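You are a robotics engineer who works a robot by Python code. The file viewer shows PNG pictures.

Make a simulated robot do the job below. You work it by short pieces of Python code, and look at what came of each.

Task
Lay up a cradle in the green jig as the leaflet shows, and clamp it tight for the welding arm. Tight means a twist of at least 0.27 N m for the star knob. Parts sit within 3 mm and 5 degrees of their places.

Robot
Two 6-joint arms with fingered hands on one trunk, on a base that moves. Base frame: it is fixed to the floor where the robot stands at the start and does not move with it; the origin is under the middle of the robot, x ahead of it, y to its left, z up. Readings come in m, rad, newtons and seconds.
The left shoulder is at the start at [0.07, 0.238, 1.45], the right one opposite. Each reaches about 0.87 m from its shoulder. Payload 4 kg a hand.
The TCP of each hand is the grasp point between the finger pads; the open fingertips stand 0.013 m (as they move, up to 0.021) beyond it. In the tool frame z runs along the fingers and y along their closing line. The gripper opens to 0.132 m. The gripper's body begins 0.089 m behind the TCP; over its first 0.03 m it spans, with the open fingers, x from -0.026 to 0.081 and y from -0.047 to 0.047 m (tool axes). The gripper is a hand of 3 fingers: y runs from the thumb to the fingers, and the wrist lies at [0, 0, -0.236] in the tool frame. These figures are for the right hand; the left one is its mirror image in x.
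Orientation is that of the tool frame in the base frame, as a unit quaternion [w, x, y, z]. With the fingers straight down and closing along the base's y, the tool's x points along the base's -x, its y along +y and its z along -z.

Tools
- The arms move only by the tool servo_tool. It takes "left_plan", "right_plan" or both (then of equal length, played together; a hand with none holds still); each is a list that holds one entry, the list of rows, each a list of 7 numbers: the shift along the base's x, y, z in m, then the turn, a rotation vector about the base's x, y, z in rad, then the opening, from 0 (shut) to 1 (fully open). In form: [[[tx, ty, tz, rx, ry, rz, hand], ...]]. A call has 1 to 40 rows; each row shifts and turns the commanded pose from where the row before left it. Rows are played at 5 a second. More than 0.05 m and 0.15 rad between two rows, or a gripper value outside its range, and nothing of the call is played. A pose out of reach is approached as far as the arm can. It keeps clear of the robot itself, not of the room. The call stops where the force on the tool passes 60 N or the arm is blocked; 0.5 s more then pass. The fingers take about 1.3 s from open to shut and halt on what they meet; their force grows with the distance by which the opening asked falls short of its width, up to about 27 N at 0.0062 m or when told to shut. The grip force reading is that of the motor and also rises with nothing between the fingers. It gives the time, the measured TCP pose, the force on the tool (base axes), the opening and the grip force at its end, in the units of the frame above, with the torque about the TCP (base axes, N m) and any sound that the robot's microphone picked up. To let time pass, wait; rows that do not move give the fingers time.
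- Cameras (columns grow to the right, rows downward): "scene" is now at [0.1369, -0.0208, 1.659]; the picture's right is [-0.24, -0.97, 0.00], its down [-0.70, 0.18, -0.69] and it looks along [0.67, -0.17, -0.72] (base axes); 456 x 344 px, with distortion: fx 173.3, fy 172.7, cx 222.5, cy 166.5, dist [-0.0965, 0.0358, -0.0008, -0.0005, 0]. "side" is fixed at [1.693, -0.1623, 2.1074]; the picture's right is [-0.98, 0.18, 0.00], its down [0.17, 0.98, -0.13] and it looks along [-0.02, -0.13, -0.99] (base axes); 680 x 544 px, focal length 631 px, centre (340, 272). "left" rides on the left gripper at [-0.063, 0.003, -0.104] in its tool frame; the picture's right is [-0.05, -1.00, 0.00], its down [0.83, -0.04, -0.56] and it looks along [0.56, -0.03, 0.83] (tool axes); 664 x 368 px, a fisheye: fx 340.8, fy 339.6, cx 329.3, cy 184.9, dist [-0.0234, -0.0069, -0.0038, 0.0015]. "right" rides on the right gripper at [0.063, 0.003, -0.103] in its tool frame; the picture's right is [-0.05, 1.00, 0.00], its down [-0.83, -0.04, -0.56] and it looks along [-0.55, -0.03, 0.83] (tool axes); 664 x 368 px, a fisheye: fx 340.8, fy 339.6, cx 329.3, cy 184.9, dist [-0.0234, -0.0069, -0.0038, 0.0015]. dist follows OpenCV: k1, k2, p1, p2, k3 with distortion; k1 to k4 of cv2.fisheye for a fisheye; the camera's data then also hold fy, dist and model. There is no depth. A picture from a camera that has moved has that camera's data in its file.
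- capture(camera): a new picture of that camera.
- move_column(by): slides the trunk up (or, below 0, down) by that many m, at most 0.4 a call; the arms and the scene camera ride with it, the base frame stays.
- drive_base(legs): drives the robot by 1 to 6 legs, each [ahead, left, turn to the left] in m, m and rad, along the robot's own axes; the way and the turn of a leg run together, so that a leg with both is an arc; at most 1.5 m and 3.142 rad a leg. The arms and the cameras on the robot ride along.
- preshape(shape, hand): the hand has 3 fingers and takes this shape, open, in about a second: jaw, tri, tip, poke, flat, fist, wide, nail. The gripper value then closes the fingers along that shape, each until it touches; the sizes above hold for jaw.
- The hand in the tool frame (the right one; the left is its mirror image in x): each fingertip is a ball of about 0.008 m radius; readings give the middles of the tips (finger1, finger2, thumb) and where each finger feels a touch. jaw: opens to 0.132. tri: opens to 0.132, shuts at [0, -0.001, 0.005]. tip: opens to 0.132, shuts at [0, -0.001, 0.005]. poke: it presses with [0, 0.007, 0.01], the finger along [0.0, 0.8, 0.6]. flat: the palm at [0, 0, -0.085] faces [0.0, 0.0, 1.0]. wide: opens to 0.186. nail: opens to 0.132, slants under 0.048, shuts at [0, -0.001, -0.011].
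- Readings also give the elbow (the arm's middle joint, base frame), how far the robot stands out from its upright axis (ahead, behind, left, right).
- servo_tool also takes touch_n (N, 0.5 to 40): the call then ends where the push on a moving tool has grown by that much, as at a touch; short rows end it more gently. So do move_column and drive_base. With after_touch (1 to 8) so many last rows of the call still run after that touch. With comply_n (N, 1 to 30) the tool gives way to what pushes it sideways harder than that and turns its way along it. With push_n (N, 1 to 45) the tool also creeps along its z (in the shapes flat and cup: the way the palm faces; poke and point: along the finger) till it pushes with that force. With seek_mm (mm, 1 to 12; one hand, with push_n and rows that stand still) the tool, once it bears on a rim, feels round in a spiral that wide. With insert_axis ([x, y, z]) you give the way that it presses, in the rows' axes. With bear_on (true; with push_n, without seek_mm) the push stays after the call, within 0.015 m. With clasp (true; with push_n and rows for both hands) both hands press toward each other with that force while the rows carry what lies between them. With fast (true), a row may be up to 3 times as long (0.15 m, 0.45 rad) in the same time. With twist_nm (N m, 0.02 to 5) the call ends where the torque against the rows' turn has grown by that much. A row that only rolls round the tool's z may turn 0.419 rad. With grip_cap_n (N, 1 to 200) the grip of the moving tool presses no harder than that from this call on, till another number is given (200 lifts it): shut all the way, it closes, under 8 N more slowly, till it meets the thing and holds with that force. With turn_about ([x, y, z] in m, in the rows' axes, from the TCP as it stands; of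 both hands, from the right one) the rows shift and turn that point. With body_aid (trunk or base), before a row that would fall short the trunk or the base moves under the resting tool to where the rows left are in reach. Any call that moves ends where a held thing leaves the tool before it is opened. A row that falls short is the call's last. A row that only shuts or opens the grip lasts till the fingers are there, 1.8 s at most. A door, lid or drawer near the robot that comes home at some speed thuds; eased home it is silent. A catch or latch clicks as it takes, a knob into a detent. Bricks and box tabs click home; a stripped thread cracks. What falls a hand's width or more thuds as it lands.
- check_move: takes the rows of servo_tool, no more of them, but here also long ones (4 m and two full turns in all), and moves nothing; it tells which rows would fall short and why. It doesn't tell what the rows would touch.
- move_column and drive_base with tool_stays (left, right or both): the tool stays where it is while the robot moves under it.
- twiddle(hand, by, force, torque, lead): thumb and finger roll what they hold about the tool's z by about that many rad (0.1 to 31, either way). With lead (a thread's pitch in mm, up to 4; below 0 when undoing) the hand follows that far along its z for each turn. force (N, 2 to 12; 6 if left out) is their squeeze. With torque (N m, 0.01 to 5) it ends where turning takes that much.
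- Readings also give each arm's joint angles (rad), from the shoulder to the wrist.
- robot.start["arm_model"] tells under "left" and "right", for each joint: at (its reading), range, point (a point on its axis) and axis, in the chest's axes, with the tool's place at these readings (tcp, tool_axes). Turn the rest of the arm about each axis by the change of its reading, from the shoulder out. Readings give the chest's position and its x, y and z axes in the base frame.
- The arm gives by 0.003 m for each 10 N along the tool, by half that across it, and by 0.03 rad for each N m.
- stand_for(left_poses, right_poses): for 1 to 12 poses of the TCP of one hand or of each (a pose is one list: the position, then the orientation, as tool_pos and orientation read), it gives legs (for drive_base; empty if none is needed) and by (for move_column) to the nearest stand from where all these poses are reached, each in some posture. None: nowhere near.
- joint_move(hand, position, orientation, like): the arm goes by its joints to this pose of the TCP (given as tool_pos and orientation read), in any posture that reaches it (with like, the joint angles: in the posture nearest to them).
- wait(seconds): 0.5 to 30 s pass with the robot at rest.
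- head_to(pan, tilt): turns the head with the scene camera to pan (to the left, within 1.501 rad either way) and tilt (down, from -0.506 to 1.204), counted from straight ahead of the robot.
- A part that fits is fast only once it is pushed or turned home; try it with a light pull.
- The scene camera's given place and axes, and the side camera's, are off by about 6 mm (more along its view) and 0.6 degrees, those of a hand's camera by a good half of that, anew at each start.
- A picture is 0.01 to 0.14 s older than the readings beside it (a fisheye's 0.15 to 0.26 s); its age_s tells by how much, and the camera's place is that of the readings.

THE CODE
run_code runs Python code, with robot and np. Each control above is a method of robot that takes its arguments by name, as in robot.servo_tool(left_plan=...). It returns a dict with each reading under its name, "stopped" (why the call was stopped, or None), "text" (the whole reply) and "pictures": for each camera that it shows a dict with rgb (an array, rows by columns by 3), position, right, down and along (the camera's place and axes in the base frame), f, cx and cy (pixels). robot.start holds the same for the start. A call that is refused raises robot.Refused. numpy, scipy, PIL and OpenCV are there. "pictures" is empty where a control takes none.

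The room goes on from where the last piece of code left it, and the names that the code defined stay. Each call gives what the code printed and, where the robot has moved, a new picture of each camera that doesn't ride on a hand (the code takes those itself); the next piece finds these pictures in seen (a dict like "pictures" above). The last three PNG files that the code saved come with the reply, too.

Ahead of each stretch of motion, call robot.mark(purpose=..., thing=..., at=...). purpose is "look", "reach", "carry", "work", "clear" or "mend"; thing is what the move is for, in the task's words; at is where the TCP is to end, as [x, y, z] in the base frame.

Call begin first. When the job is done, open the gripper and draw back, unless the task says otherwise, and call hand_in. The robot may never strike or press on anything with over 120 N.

Request:
begin()

```text
The code runs in /workdir/runs/start0.
t: 0.0
left_tool_pos: [0.5026, 0.1773, 1.0289]
left_orientation: [0.001, 0.0, 1.0, 0.001]
left_force: [0.9, 0.6, -0.1]
left_ft_torque: [0.0, 0.04, 0.0]
left_finger_gap: 0.1321
left_grip_force: 0.0
left_shape: jaw
left_fingertips: [[-0.0127, 0.0735, 0.0051], [0.012, 0.0741, 0.005], [-0.0003, -0.0743, 0.0042]]
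left_joint angles: [0.328, -0.195, 0.0, 1.674, -0.204, -1.997, 1.55]
left_elbow: [0.2004, 0.1759, 1.1574]
right_tool_pos: [0.5903, -0.1922, 1.0272]
right_orientation: [-0.001, 0.0, 1.0, -0.001]
right_force: [-0.2, 1.0, 0.0]
right_ft_torque: [-0.01, 0.02, 0.03]
right_finger_gap: 0.1317
right_grip_force: 0.1
right_shape: jaw
right_fingertips: [[0.0119, 0.0731, 0.0053], [-0.0117, 0.0742, 0.0047], [-0.0006, -0.0752, 0.0044]]
right_joint angles: [0.606, -0.101, 0.0, 1.253, -0.087, -1.859, -1.538]
right_elbow: [0.2749, -0.203, 1.2028]
trunk travel left (down, up): [-0.895, 0.045]
robot x, y, heading: [0.0024, -0.004, -0.0]
stands out: [0.629, 0.235, 0.302, 0.298]
chest position: [0.0052, -0.0003, 1.4497]
chest axes: [[1.0, 0.0, -0.0029], [0.0, 1.0, 0.0001], [0.0029, -0.0001, 1.0]]
head pan, tilt: [-0.246, 0.799]
at 0 s; pictures: scene, side
```

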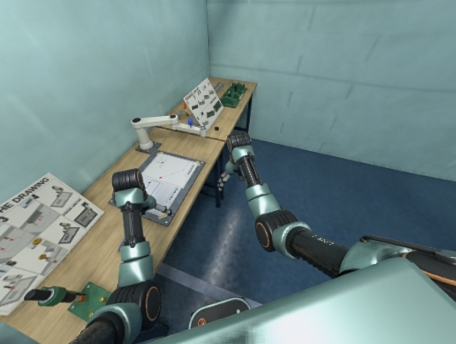

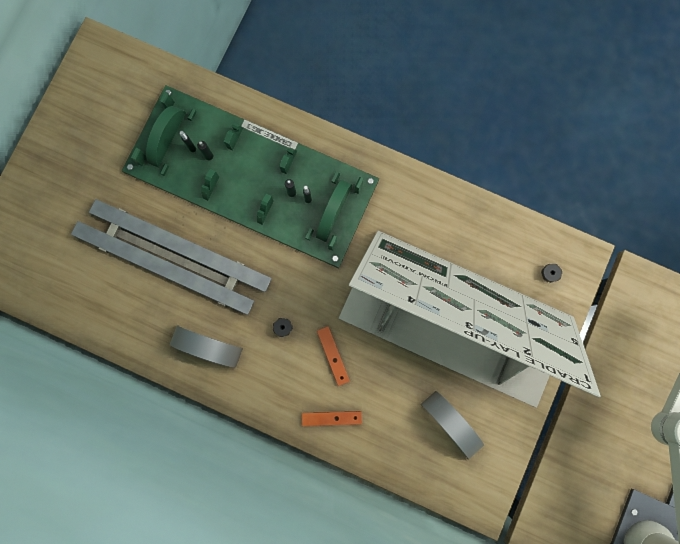

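```python
import numpy as np, cv2
from PIL import Image
print(robot.start.keys())
for k,v in robot.start.items():
    if k not in('pictures','text'): print(k, v)
for k,p in robot.start['pictures'].items():
    print(k,{a:b for a,b in p.items() if a!='rgb'}, p['rgb'].shape)
def save(rgb,name,s=2,box=None):
    im=Image.fromarray(rgb)
    if box: im=im.crop(box)
    im=im.resize((int(im.width*s),int(im.height*s)),Image.LANCZOS); im.save(name)
P=robot.start['pictures']
save(P['side']['rgb'],'a.png',2.2)
save(P['scene']['rgb'],'b.png',3)
save(np.ascontiguousarray(P['side']['rgb'][::-1,::-1]),'c.png',5,(70,130,350,330))
```

```text
dict_keys(['stopped', 'text', 't', 'left_tool_pos', 'left_orientation', 'left_force', 'left_ft_torque', 'left_finger_gap', 'left_grip_force', 'left_shape', 'left_fingertips', 'left_joint angles', 'left_elbow', 'right_tool_pos', 'right_orientation', 'right_force', 'right_ft_torque', 'right_finger_gap', 'right_grip_force', 'right_shape', 'right_fingertips', 'right_joint angles', 'right_elbow', 'trunk travel left (down, up)', 'robot x, y, heading', 'stands out', 'chest position', 'chest axes', 'head pan, tilt', 'pictures', 'arm_model'])
stopped None
t 0.0
left_tool_pos [0.5026, 0.1773, 1.0289]
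left_orientation [0.001, 0.0, 1.0, 0.001]
left_force [0.9, 0.6, -0.1]
left_ft_torque [0.0, 0.04, 0.0]
left_finger_gap 0.1321
left_grip_force 0.0
left_shape jaw
left_fingertips [[-0.0127, 0.0735, 0.0051], [0.012, 0.0741, 0.005], [-0.0003, -0.0743, 0.0042]]
left_joint angles [0.328, -0.195, 0.0, 1.674, -0.204, -1.997, 1.55]
left_elbow [0.2004, 0.1759, 1.1574]
right_tool_pos [0.5903, -0.1922, 1.0272]
right_orientation [-0.001, 0.0, 1.0, -0.001]
right_force [-0.2, 1.0, 0.0]
right_ft_torque [-0.01, 0.02, 0.03]
right_finger_gap 0.1317
right_grip_force 0.1
right_shape jaw
right_fingertips [[0.0119, 0.0731, 0.0053], [-0.0117, 0.0742, 0.0047], [-0.0006, -0.0752, 0.0044]]
right_joint angles [0.606, -0.101, 0.0, 1.253, -0.087, -1.859, -1.538]
right_elbow [0.2749, -0.203, 1.2028]
trunk travel left (down, up) [-0.895, 0.045]
robot x, y, heading [0.0024, -0.004, -0.0]
stands out [0.629, 0.235, 0.302, 0.298]
chest position [0.0052, -0.0003, 1.4497]
chest axes [[1.0, 0.0, -0.0029], [0.0, 1.0, 0.0001], [0.0029, -0.0001, 1.0]]
head pan, tilt [-0.246, 0.799]
arm_model {'left': {'at': [0.32812, -0.1946, 0.00017, 1.67342, -0.20438, -1.99718, 1.54915], 'range': [[-1.15192, 2.96706], [-0.40143, 2.56563], [0.0, 0.0], [0.03491, 2.51327], [-2.86234, 2.86234], [-2.00713, 2.00713], [-3.00197, 3.00197]], 'point': [[0.0658, 0.168, 0.0006], [0.0658, 0.2378, 0.0006], [0.0965, 0.2192, -0.0886], [0.1963, 0.1758, -0.2871], [0.3004, 0.172, -0.2715], [0.4952, 0.1763, -0.1818], [0.4954, 0.1764, -0.2368]], 'axis': [[0.0, -1.0, 0.0001], [0.9457, 0.0, 0.325], [0.0, 0.0, 0.0], [-0.0628, -0.9811, 0.183], [-0.9081, -0.0198, -0.4183], [0.0225, -0.9997, -0.0015], [-0.0051, -0.0016, 1.0]], 'slides': [False, False, False, False, False, False, False], 'tcp': [0.4964, 0.1767, -0.4181], 'tool_axes': [[-1.0, -0.0009, -0.0051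], [-0.0009, 1.0, 0.0016], [0.0051, 0.0016, -1.0]]}, 'right': {'at': [0.60598, -0.1014, 0.0, 1.2535, -0.08692, -1.85895, -1.53781], 'range': [[-1.15192, 2.96706], [-0.40143, 2.56563], [0.0, 0.0], [0.03491, 2.51327], [-2.86234, 2.86234], [-2.00713, 2.00713], [-3.00197, 3.00197]], 'point': [[0.0658, -0.1677, 0.0006], [0.0658, -0.2375, 0.0007], [0.1205, -0.2278, -0.0778], [0.2727, -0.2051, -0.2438], [0.3778, -0.199, -0.2432], [0.5831, -0.1922, -0.1813], [0.5834, -0.1922, -0.2363]], 'axis': [[0.0, -1.0, 0.0001], [-0.8203, -0.0001, -0.5719], [0.0, 0.0, 0.0], [0.0579, -0.9949, -0.083], [0.9569, 0.0316, 0.2886], [0.033, -0.9995, 0.0002], [0.0047, 0.0, -1.0]], 'slides': [False, False, False, False, False, False, False], 'tcp': [0.5842, -0.1923, -0.4177], 'tool_axes': [[-1.0, 0.0, -0.0047], [0.0, 1.0, 0.0], [0.0047, 0.0, -1.0]]}}
scene {'position': array([ 0.1369, -0.0208,  1.659 ]), 'right': array([-2.441e-01, -9.698e-01,  6.000e-04]), 'down': array([-0.6977,  0.1752, -0.6946]), 'along': array([ 0.6735, -0.17  , -0.7194]), 'f': 173.3, 'cx': 222.5, 'cy': 166.5, 'fy': 172.7, 'dist': array([-0.0965,  0.0358, -0.0008, -0.0005,  0.    ]), 'model': 'radial', 'age_s': 0.019} (344, 456, 3)
right {'position': array([ 0.526 , -0.1896,  1.1305]), 'right': array([5.300e-02, 9.986e-01, 5.000e-04]), 'down': array([ 0.831 , -0.0444,  0.5544]), 'along': array([ 0.5536, -0.029 , -0.8322]), 'f': 340.8, 'cx': 329.3, 'cy': 184.9, 'fy': 339.6, 'dist': array([-0.0234, -0.0069, -0.0038,  0.0015]), 'model': 'fisheye', 'age_s': 0.199} (368, 664, 3)
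left {'position': array([0.5668, 0.1791, 1.1324]), 'right': array([ 0.0533, -0.9986, -0.0031]), 'down': array([-0.8309, -0.046 ,  0.5546]), 'along': array([-0.5539, -0.0271, -0.8321]), 'f': 340.8, 'cx': 329.3, 'cy': 184.9, 'fy': 339.6, 'dist': array([-0.0234, -0.0069, -0.0038,  0.0015]), 'model': 'fisheye', 'age_s': 0.205} (368, 664, 3)
side {'position': array([ 1.693 , -0.1623,  2.1074]), 'right': array([-0.9843,  0.1764,  0.    ]), 'down': array([ 0.1749,  0.9758, -0.1313]), 'along': array([-0.0232, -0.1292, -0.9913]), 'f': 630.8, 'cx': 340.0, 'cy': 272.0, 'age_s': 0.085} (544, 680, 3)
at 0 s; pictures: a.png, b.png, c.png
```

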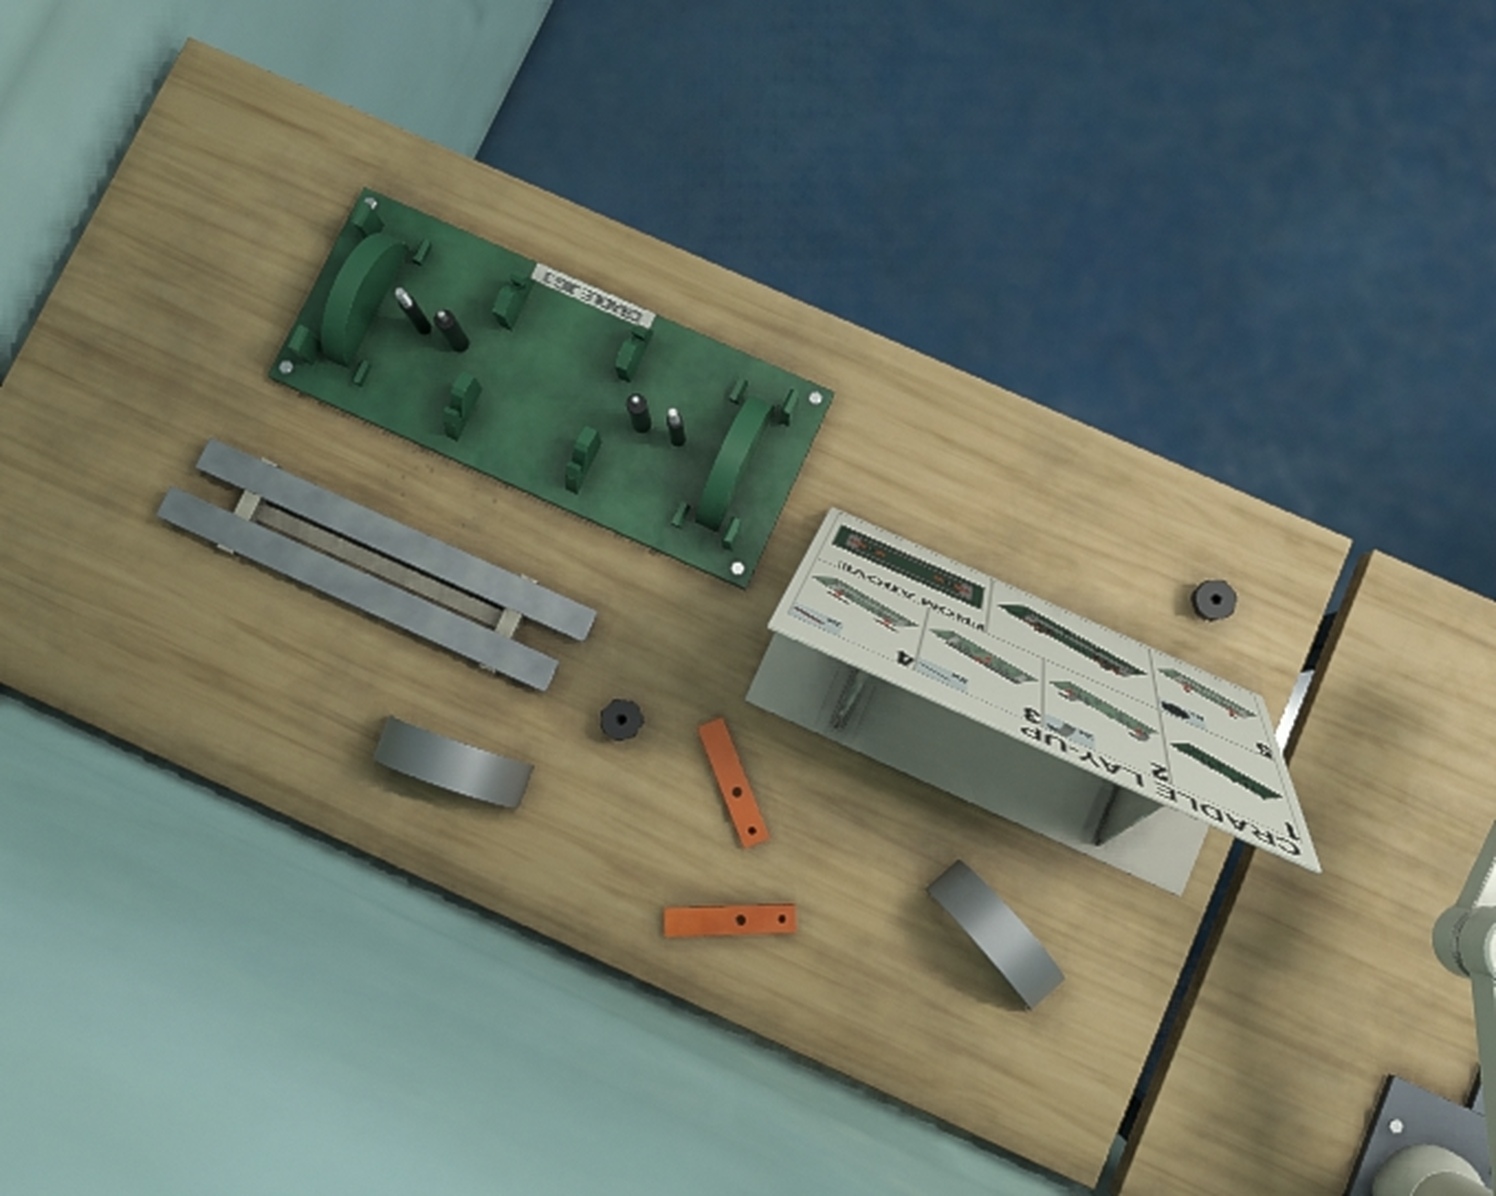

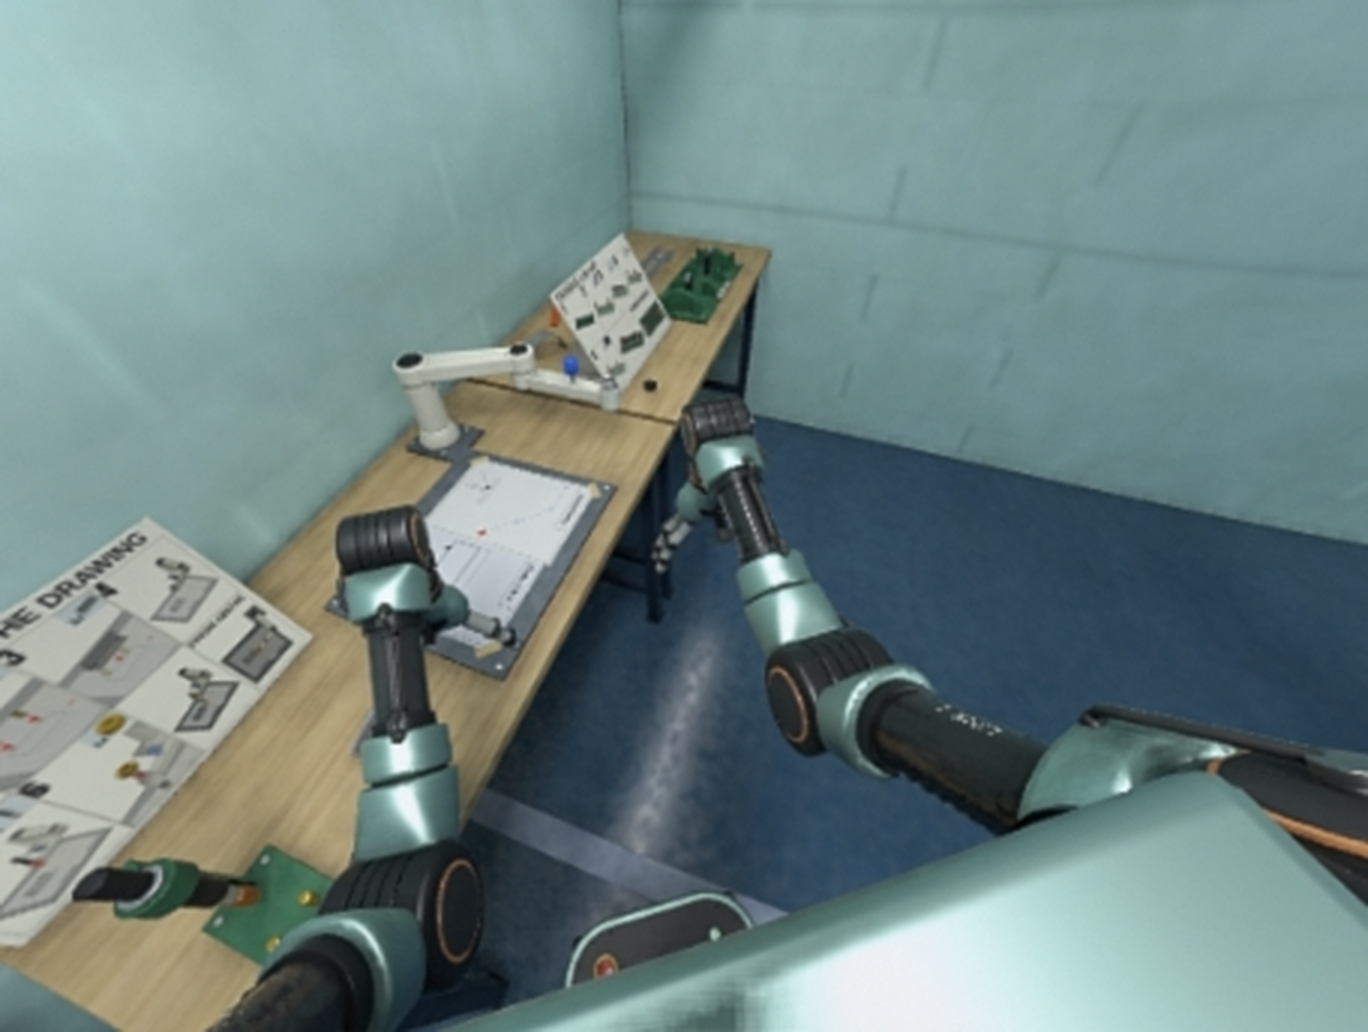

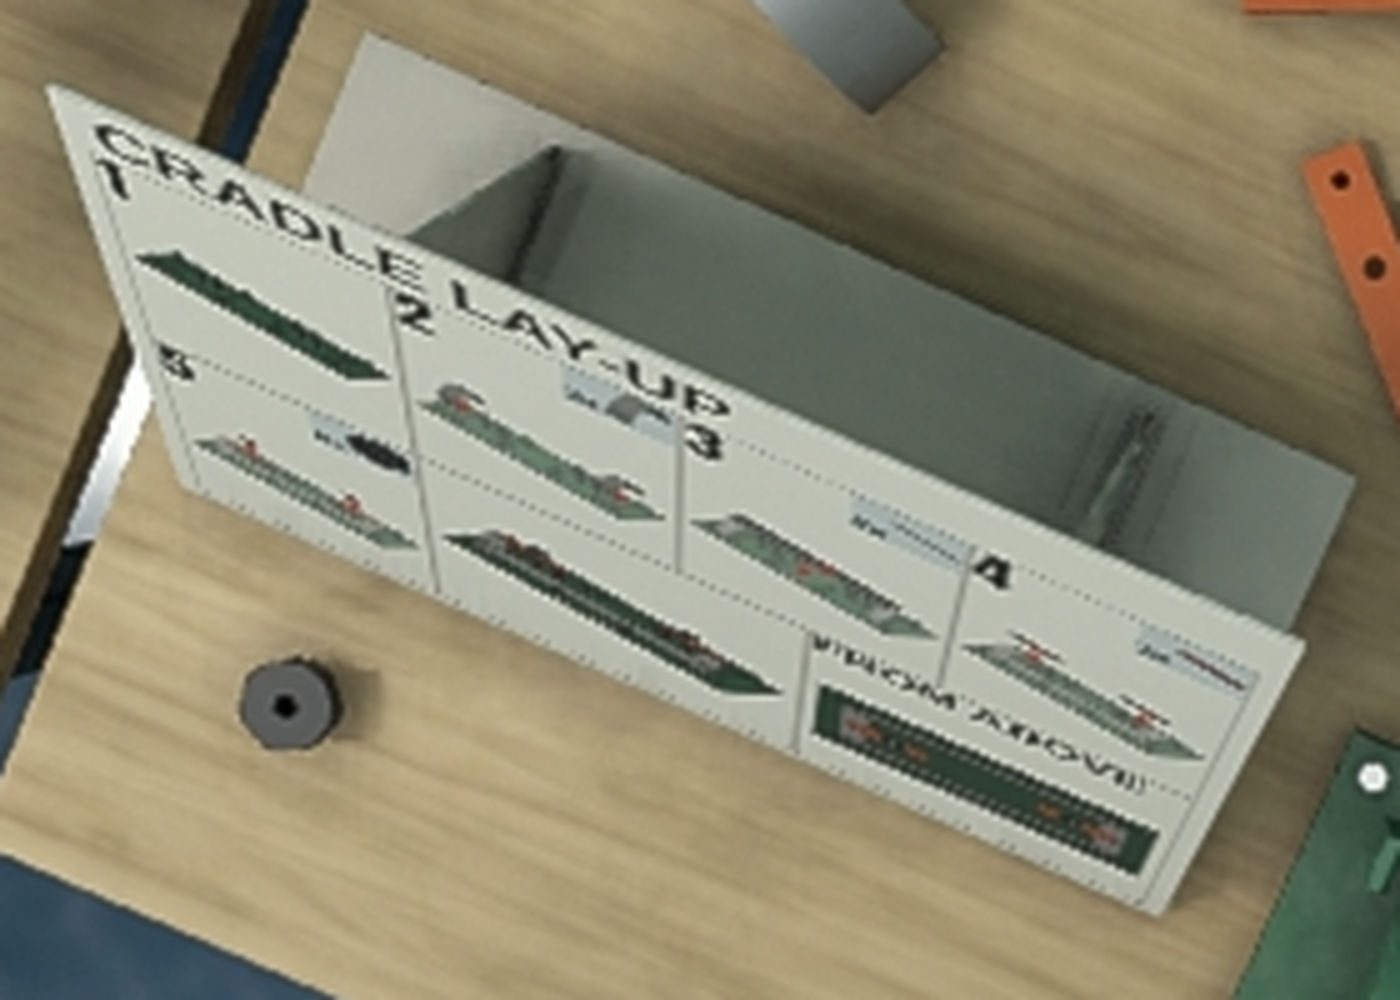

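```python
from scipy.spatial.transform import Rotation as Rot
def Kmat(p): return np.array([[p['f'],0,p['cx']],[0,p.get('fy',p['f']),p['cy']],[0,0,1.]])
def Rcam(p):
    R=np.array([p['right'],p['down'],p['along']],float).T
    u,s,vt=np.linalg.svd(R); return u@vt
def ray(p,uv):
    uv=np.array(uv,float).reshape(-1,1,2); K=Kmat(p)
    m=p.get('model')
    if m=='fisheye': n=cv2.fisheye.undistortPoints(uv,K,np.array(p['dist'],float)).reshape(-1,2)
    elif m=='radial': n=cv2.undistortPointsIter(uv,K,np.array(p['dist'],float),None,None,(3,100,1e-9)).reshape(-1,2)
    else: n=(uv.reshape(-1,2)-[p['cx'],p['cy']])/p['f']
    d=np.c_[n,np.ones(len(n))]@Rcam(p).T
    return d/np.linalg.norm(d,axis=1,keepdims=True)
def proj(p,X):
    X=np.array(X,float).reshape(-1,3); c=(X-p['position'])@Rcam(p); K=Kmat(p); m=p.get('model')
    if m=='fisheye':
        r=np.hypot(c[:,0],c[:,1]); th=np.arctan2(r,c[:,2]); k=p['dist']
        td=th*(1+k[0]*th**2+k[1]*th**4+k[2]*th**6+k[3]*th**8)
        s=td/np.maximum(r,1e-12); return np.c_[c[:,0]*s*K[0,0]+K[0,2],c[:,1]*s*K[1,1]+K[1,2]]
    if m=='radial': return cv2.projectPoints(c.reshape(-1,1,3),np.zeros(3),np.zeros(3),K,np.array(p['dist'],float))[0].reshape(-1,2)
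    return c[:,:2]/c[:,2:]*p['f']+[p['cx'],p['cy']]
def onz(p,uv,z):
    d=ray(p,uv); o=np.array(p['position']); t=(z-o[2])/d[:,2]; return o+d*t[:,None]
def tri(obs):
    A=np.zeros((3,3));b=np.zeros(3)
    for p,uv in obs:
        d=ray(p,uv)[0]; M=np.eye(3)-np.outer(d,d); A+=M; b+=M@p['position']
    X=np.linalg.solve(A,b)
    return X,[np.round(proj(p,X)[0]-uv,1) for p,uv in obs]
np.set_printoptions(precision=4,suppress=True,linewidth=150)
S0=P['side'];C0=P['scene']
print(tri([(S0,(552,272)),(C0,(216.5,128))]))
print(tri([(S0,(615,246)),(C0,(224.5,141))]))
print(tri([(S0,(86,17.5)),(C0,(257.3,83.5))]))
save(C0['rgb'],'a.png',8,(130,60,290,180))
save(P['left']['rgb'],'b.png',2);save(P['right']['rgb'],'c.png',2)
```

```text
(array([ 1.2618, -0.2518,  0.9021]), [array([-0.1, -2.3]), array([-0.6,  0.1])])
(array([ 1.1187, -0.2807,  0.8765]), [array([-0. , -1.4]), array([-0.4,  0.1])])
(array([ 2.0829, -0.9338,  0.8974]), [array([-0.2, -2.6]), array([-0.4,  0.2])])
at 0 s; pictures: a.png, b.png, c.png
```

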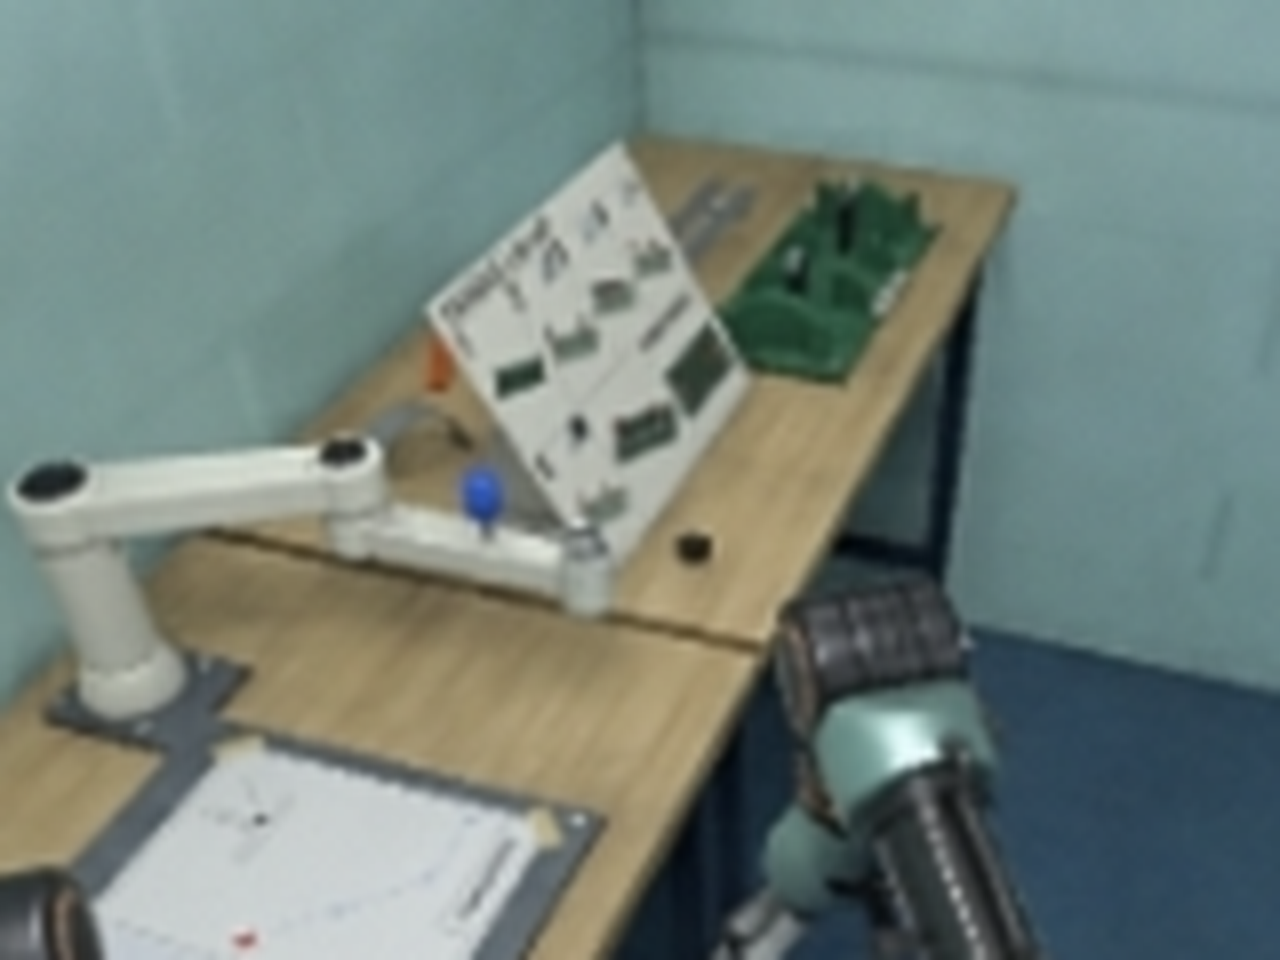

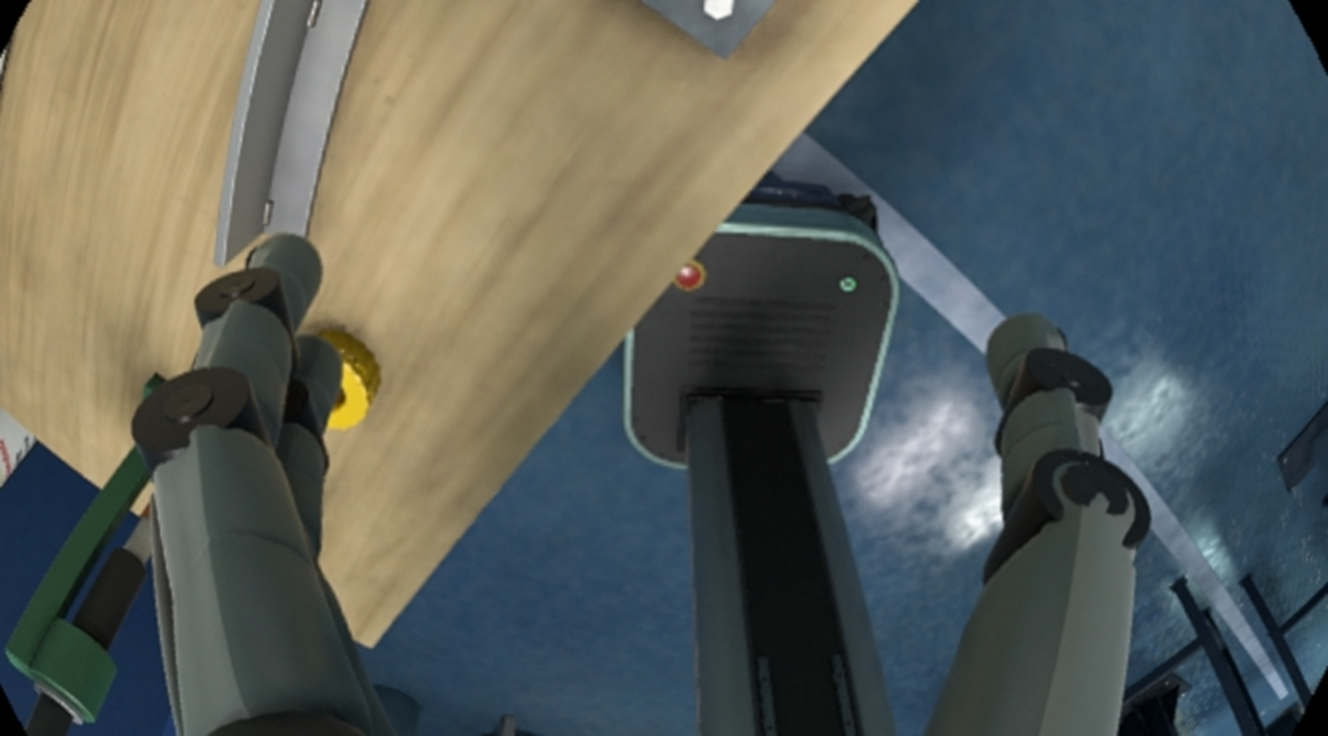

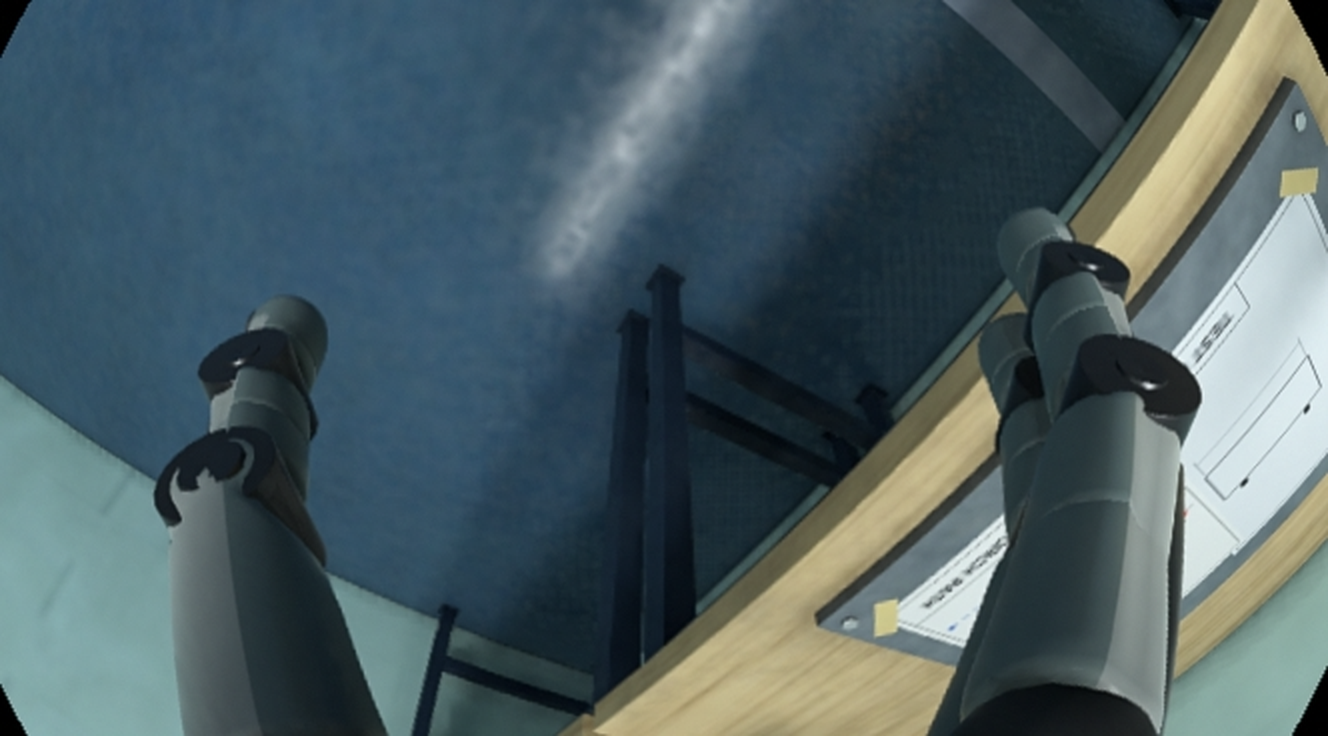

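```python
zt=0.88
a=onz(S0,(615,246),zt)[0]; b=onz(S0,(86,17.5),zt)[0]
ex=(b-a)/np.linalg.norm(b-a); ey=np.array([-ex[1],ex[0],0]); print(a,b,np.degrees(np.arctan2(ey[1],ey[0])),np.linalg.norm(b-a))
def T(X): X=np.array(X).reshape(-1,3)-a; return np.c_[X@ex,X@ey,X[:,2]+zt]
pts={'knob1':(552,272),'knob2':(283,327),'strap1':(334,356),'strap2':(332,419),'bow1':(452,425),'bow2':(206,347),'barA0':(92,207),'barA1':(269,285),'barB0':(75,229),'barB1':(251,307),
'jig0':(166,86),'jig1':(379,178),'jig2':(339,267),'jig3':(123,171),'back':(498,541),'leaf_b0':(379,231),'leaf_b1':(573,316),'stand0':(339,318),'stand1':(537,406)}
for k,v in pts.items(): print(k,onz(S0,v,zt+0.01)[0],T(onz(S0,v,zt+0.01))[0])
print('robot',T([0,0,0]))
print('leaf top',tri([(S0,(600,396)),(C0,(183.3,98))]),tri([(S0,(349,285)),(C0,(207.7,77.6))]))
print(T(tri([(S0,(600,396)),(C0,(183.3,98))])[0]),T(tri([(S0,(349,285)),(C0,(207.7,77.6))])[0]))
# wall on floor
for uv in [(252,139),(350,160),(455,182)]: print('wall',T(onz(C0,uv,0)))
for uv in [(217,72),(253,0)]: print('wall side',T(onz(S0,uv,0)))
```

```text
[ 1.1209 -0.2775  0.88  ] [ 2.0888 -0.9392  0.88  ] 55.64111889998543 1.1724235036902186
knob1 [ 1.2583 -0.2482  0.89  ] [0.0968 0.1017 0.89  ]
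knob2 [ 1.7913 -0.2352  0.89  ] [0.5296 0.4132 0.89  ]
strap1 [ 1.7044 -0.1635  0.89  ] [0.4173 0.4234 0.89  ]
strap2 [ 1.7288 -0.048   0.89  ] [0.3723 0.5325 0.89  ]
bow1 [1.5079 0.0028 0.89  ] [0.1613 0.4498 0.89  ]
bow2 [ 1.9429 -0.2236  0.89  ] [0.6481 0.5084 0.89  ]
barA0 [ 2.1235 -0.5347  0.89  ] [0.9728 0.3535 0.89  ]
barA1 [ 1.8047 -0.3202  0.89  ] [0.5886 0.3506 0.89  ]
barB0 [ 2.1619 -0.4967  0.89  ] [0.9831 0.4065 0.89  ]
barB1 [ 1.8459 -0.2842  0.89  ] [0.6022 0.4036 0.89  ]
jig0 [ 1.9444 -0.7573  0.89  ] [0.9506 0.0687 0.89  ]
jig1 [ 1.5551 -0.4927  0.89  ] [0.4798 0.0674 0.89  ]
jig2 [ 1.6647 -0.331   0.89  ] [0.4791 0.2627 0.89  ]
jig3 [ 2.0536 -0.5966  0.89  ] [0.95  0.263 0.89 ]
back [1.4662 0.2226 0.89  ] [0.0028 0.6076 0.89  ]
leaf_b0 [ 1.5748 -0.3874  0.89  ] [0.4367 0.1654 0.89  ]
leaf_b1 [ 1.2372 -0.1574  0.89  ] [0.0282 0.1647 0.89  ]
stand0 [ 1.6822 -0.2333  0.89  ] [0.4384 0.3533 0.89  ]
stand1 [ 1.3425 -0.0032  0.89  ] [0.0281 0.3514 0.89  ]
robot [[-1.082  -0.4036  0.    ]]
leaf top (array([ 1.32  , -0.0378,  1.146 ]), [array([-0.5, -2.3]), array([-0.5, -0. ])]) (array([ 1.66  , -0.2701,  1.1521]), [array([-0.2, -3.5]), array([-0.6,  0.1])])
[[0.0291 0.3102 1.146 ]] [[0.4408 0.3104 1.1521]]
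wall [[ 1.2772 -0.0186  0.    ]]
wall [[ 1.3083 -1.4802  0.    ]]
wall [[ 1.3159 -2.6914  0.    ]]
wall side [[ 1.2071 -0.3066  0.    ]]
wall side [[ 1.2072 -0.6037  0.    ]]
at 0 s; pictures: none, as the robot has not moved
```

```python
L0=P['left']
for z in (0.2,0.3,0.4):
    print(z,onz(L0,[(313,170),(449,145),(390,112),(344,198),(410,198),(335,231),(420,228)],z)[:,:2].round(3).tolist())
print(tri([(L0,(344.5,138)),(C0,(202,323))]),tri([(L0,(424,142)),(C0,(238,311))]))
# column front edges
for uv in [(344,200),(346,300),(350,367),(410,200),(425,280),(446,367)]:
    d=ray(L0,uv)[0]; print(uv,d,[ (L0['position']+d*(x-L0['position'][0])/d[0]).round(3) for x in (0.05,0.0,-0.05)])
AM=robot.start['arm_model']
def fk(hand,q):
    m=AM[hand]; R=np.eye(3); t=np.zeros(3); pts=[]
    for i in range(7):
        p=np.array(m['point'][i]); ax=np.array(m['axis'][i]); pts.append(R@p+t)
        if np.linalg.norm(ax)<.5: continue
        Ri=Rot.from_rotvec(ax/np.linalg.norm(ax)*(q[i]-m['at'][i])).as_matrix()
        t=R@(p-Ri@p)+t; R=R@Ri
    TA=np.array(m['tool_axes']).T
    return R@np.array(m['tcp'])+t, R@TA, np.array(pts)
for h in('left','right'): print(h,fk(h,[0,0,0,0,0,0,0]))
```

```text
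0.2 [[0.001, 0.204], [0.121, -0.225], [0.215, -0.016], [-0.104, 0.096], [-0.093, -0.132], [-0.255, 0.117], [-0.228, -0.198]]
0.3 [[0.061, 0.201], [0.169, -0.181], [0.252, 0.005], [-0.032, 0.105], [-0.022, -0.098], [-0.167, 0.124], [-0.143, -0.157]]
0.4 [[0.122, 0.199], [0.216, -0.138], [0.29, 0.026], [0.04, 0.114], [0.049, -0.065], [-0.079, 0.131], [-0.058, -0.117]]
(array([0.1639, 0.1084, 0.2846]), [array([ 3.6, -0.9]), array([-1.5,  1.1])]) (array([ 0.1647, -0.122 ,  0.2762]), [array([ 3.5, -1.1]), array([-1.2,  1.4])])
(344, 200) [-0.5875 -0.0721 -0.806 ] [array([0.05 , 0.116, 0.423]), array([0.   , 0.11 , 0.355]), array([-0.05 ,  0.103,  0.286])]
(346, 300) [-0.7959 -0.0889 -0.5989] [array([0.05 , 0.121, 0.744]), array([0.   , 0.116, 0.706]), array([-0.05 ,  0.11 ,  0.668])]
(350, 367) [-0.8981 -0.105  -0.4272] [array([0.05 , 0.119, 0.887]), array([0.   , 0.113, 0.863]), array([-0.05 ,  0.107,  0.839])]
(410, 200) [-0.562  -0.2628 -0.7843] [array([ 0.05 , -0.063,  0.411]), array([ 0.   , -0.086,  0.341]), array([-0.05 , -0.109,  0.272])]
(425, 280) [-0.7234 -0.3117 -0.6161] [array([ 0.05 , -0.044,  0.692]), array([ 0.   , -0.065,  0.65 ]), array([-0.05 , -0.087,  0.607])]
(446, 367) [-0.8461 -0.3673 -0.3864] [array([ 0.05 , -0.045,  0.896]), array([ 0.   , -0.067,  0.874]), array([-0.05 , -0.089,  0.851])]
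left (array([ 0.0681,  0.2376, -0.8717]), array([[-0.    ,  1.    ,  0.0028],
       [ 1.    ,  0.    , -0.0002],
       [-0.0002,  0.0028, -1.    ]]), array([[ 0.0658,  0.168 ,  0.0006],
       [ 0.0658,  0.2378,  0.0006],
       [ 0.0661,  0.2378, -0.0956],
       [ 0.0966,  0.2378, -0.3199],
       [ 0.067 ,  0.2377, -0.4209],
       [ 0.0676,  0.2377, -0.6354],
       [ 0.0676,  0.2377, -0.6904]]))
right (array([ 0.0682, -0.2375, -0.8717]), array([[-0.    ,  1.    ,  0.0028],
       [ 1.    ,  0.    ,  0.    ],
       [ 0.    ,  0.0028, -1.    ]]), array([[ 0.0658, -0.1677,  0.0006],
       [ 0.0659, -0.2375,  0.0007],
       [ 0.0661, -0.2375, -0.0955],
       [ 0.0967, -0.2376, -0.3198],
       [ 0.067 , -0.2375, -0.4208],
       [ 0.0676, -0.2375, -0.6353],
       [ 0.0678, -0.2375, -0.6903]]))
at 0 s; pictures: none, as the robot has not moved
```

```python
def cap(c):
    r=robot.capture(camera=c); return r['pictures'][c]
ims=[cap('side')['rgb'].astype(float) for i in range(4)]
Savg=np.mean(ims,0).astype(np.uint8)
def W(X):
    X=np.array(X,float).reshape(-1,3); return np.c_[a[:2]+X[:,:1]*ex[:2]+X[:,1:2]*ey[:2],X[:,2]]
def ortho(p,x0,x1,y0,y1,z,res=0.0005,rgb=None):
    xs=np.arange(x0,x1,res); ys=np.arange(y1,y0,-res); G=np.stack(np.meshgrid(xs,ys),-1).reshape(-1,2)
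    uv=proj(p,W(np.c_[G,np.full(len(G),z)])).reshape(len(ys),len(xs),2).astype(np.float32)
    return cv2.remap(p['rgb'] if rgb is None else rgb,uv[...,0],uv[...,1],cv2.INTER_CUBIC)
Image.fromarray(ortho(S0,0.44,1.02,0.03,0.45,0.89,0.0004,Savg)).save('a.png')
src=np.float32([[600,396],[349.5,285],[377,231],[573,316]]); dst=np.float32([[0,0],[1400,0],[1400,1000],[0,1000]])
Image.fromarray(cv2.warpPerspective(Savg,cv2.getPerspectiveTransform(src,dst),(1400,1000),flags=cv2.INTER_CUBIC)).save('b.png')
Image.fromarray(ortho(S0,0.05,0.75,0.3,0.62,0.89,0.0005,Savg)).save('c.png')
```

```text
at 0 s; pictures: a.png, b.png, c.png
```

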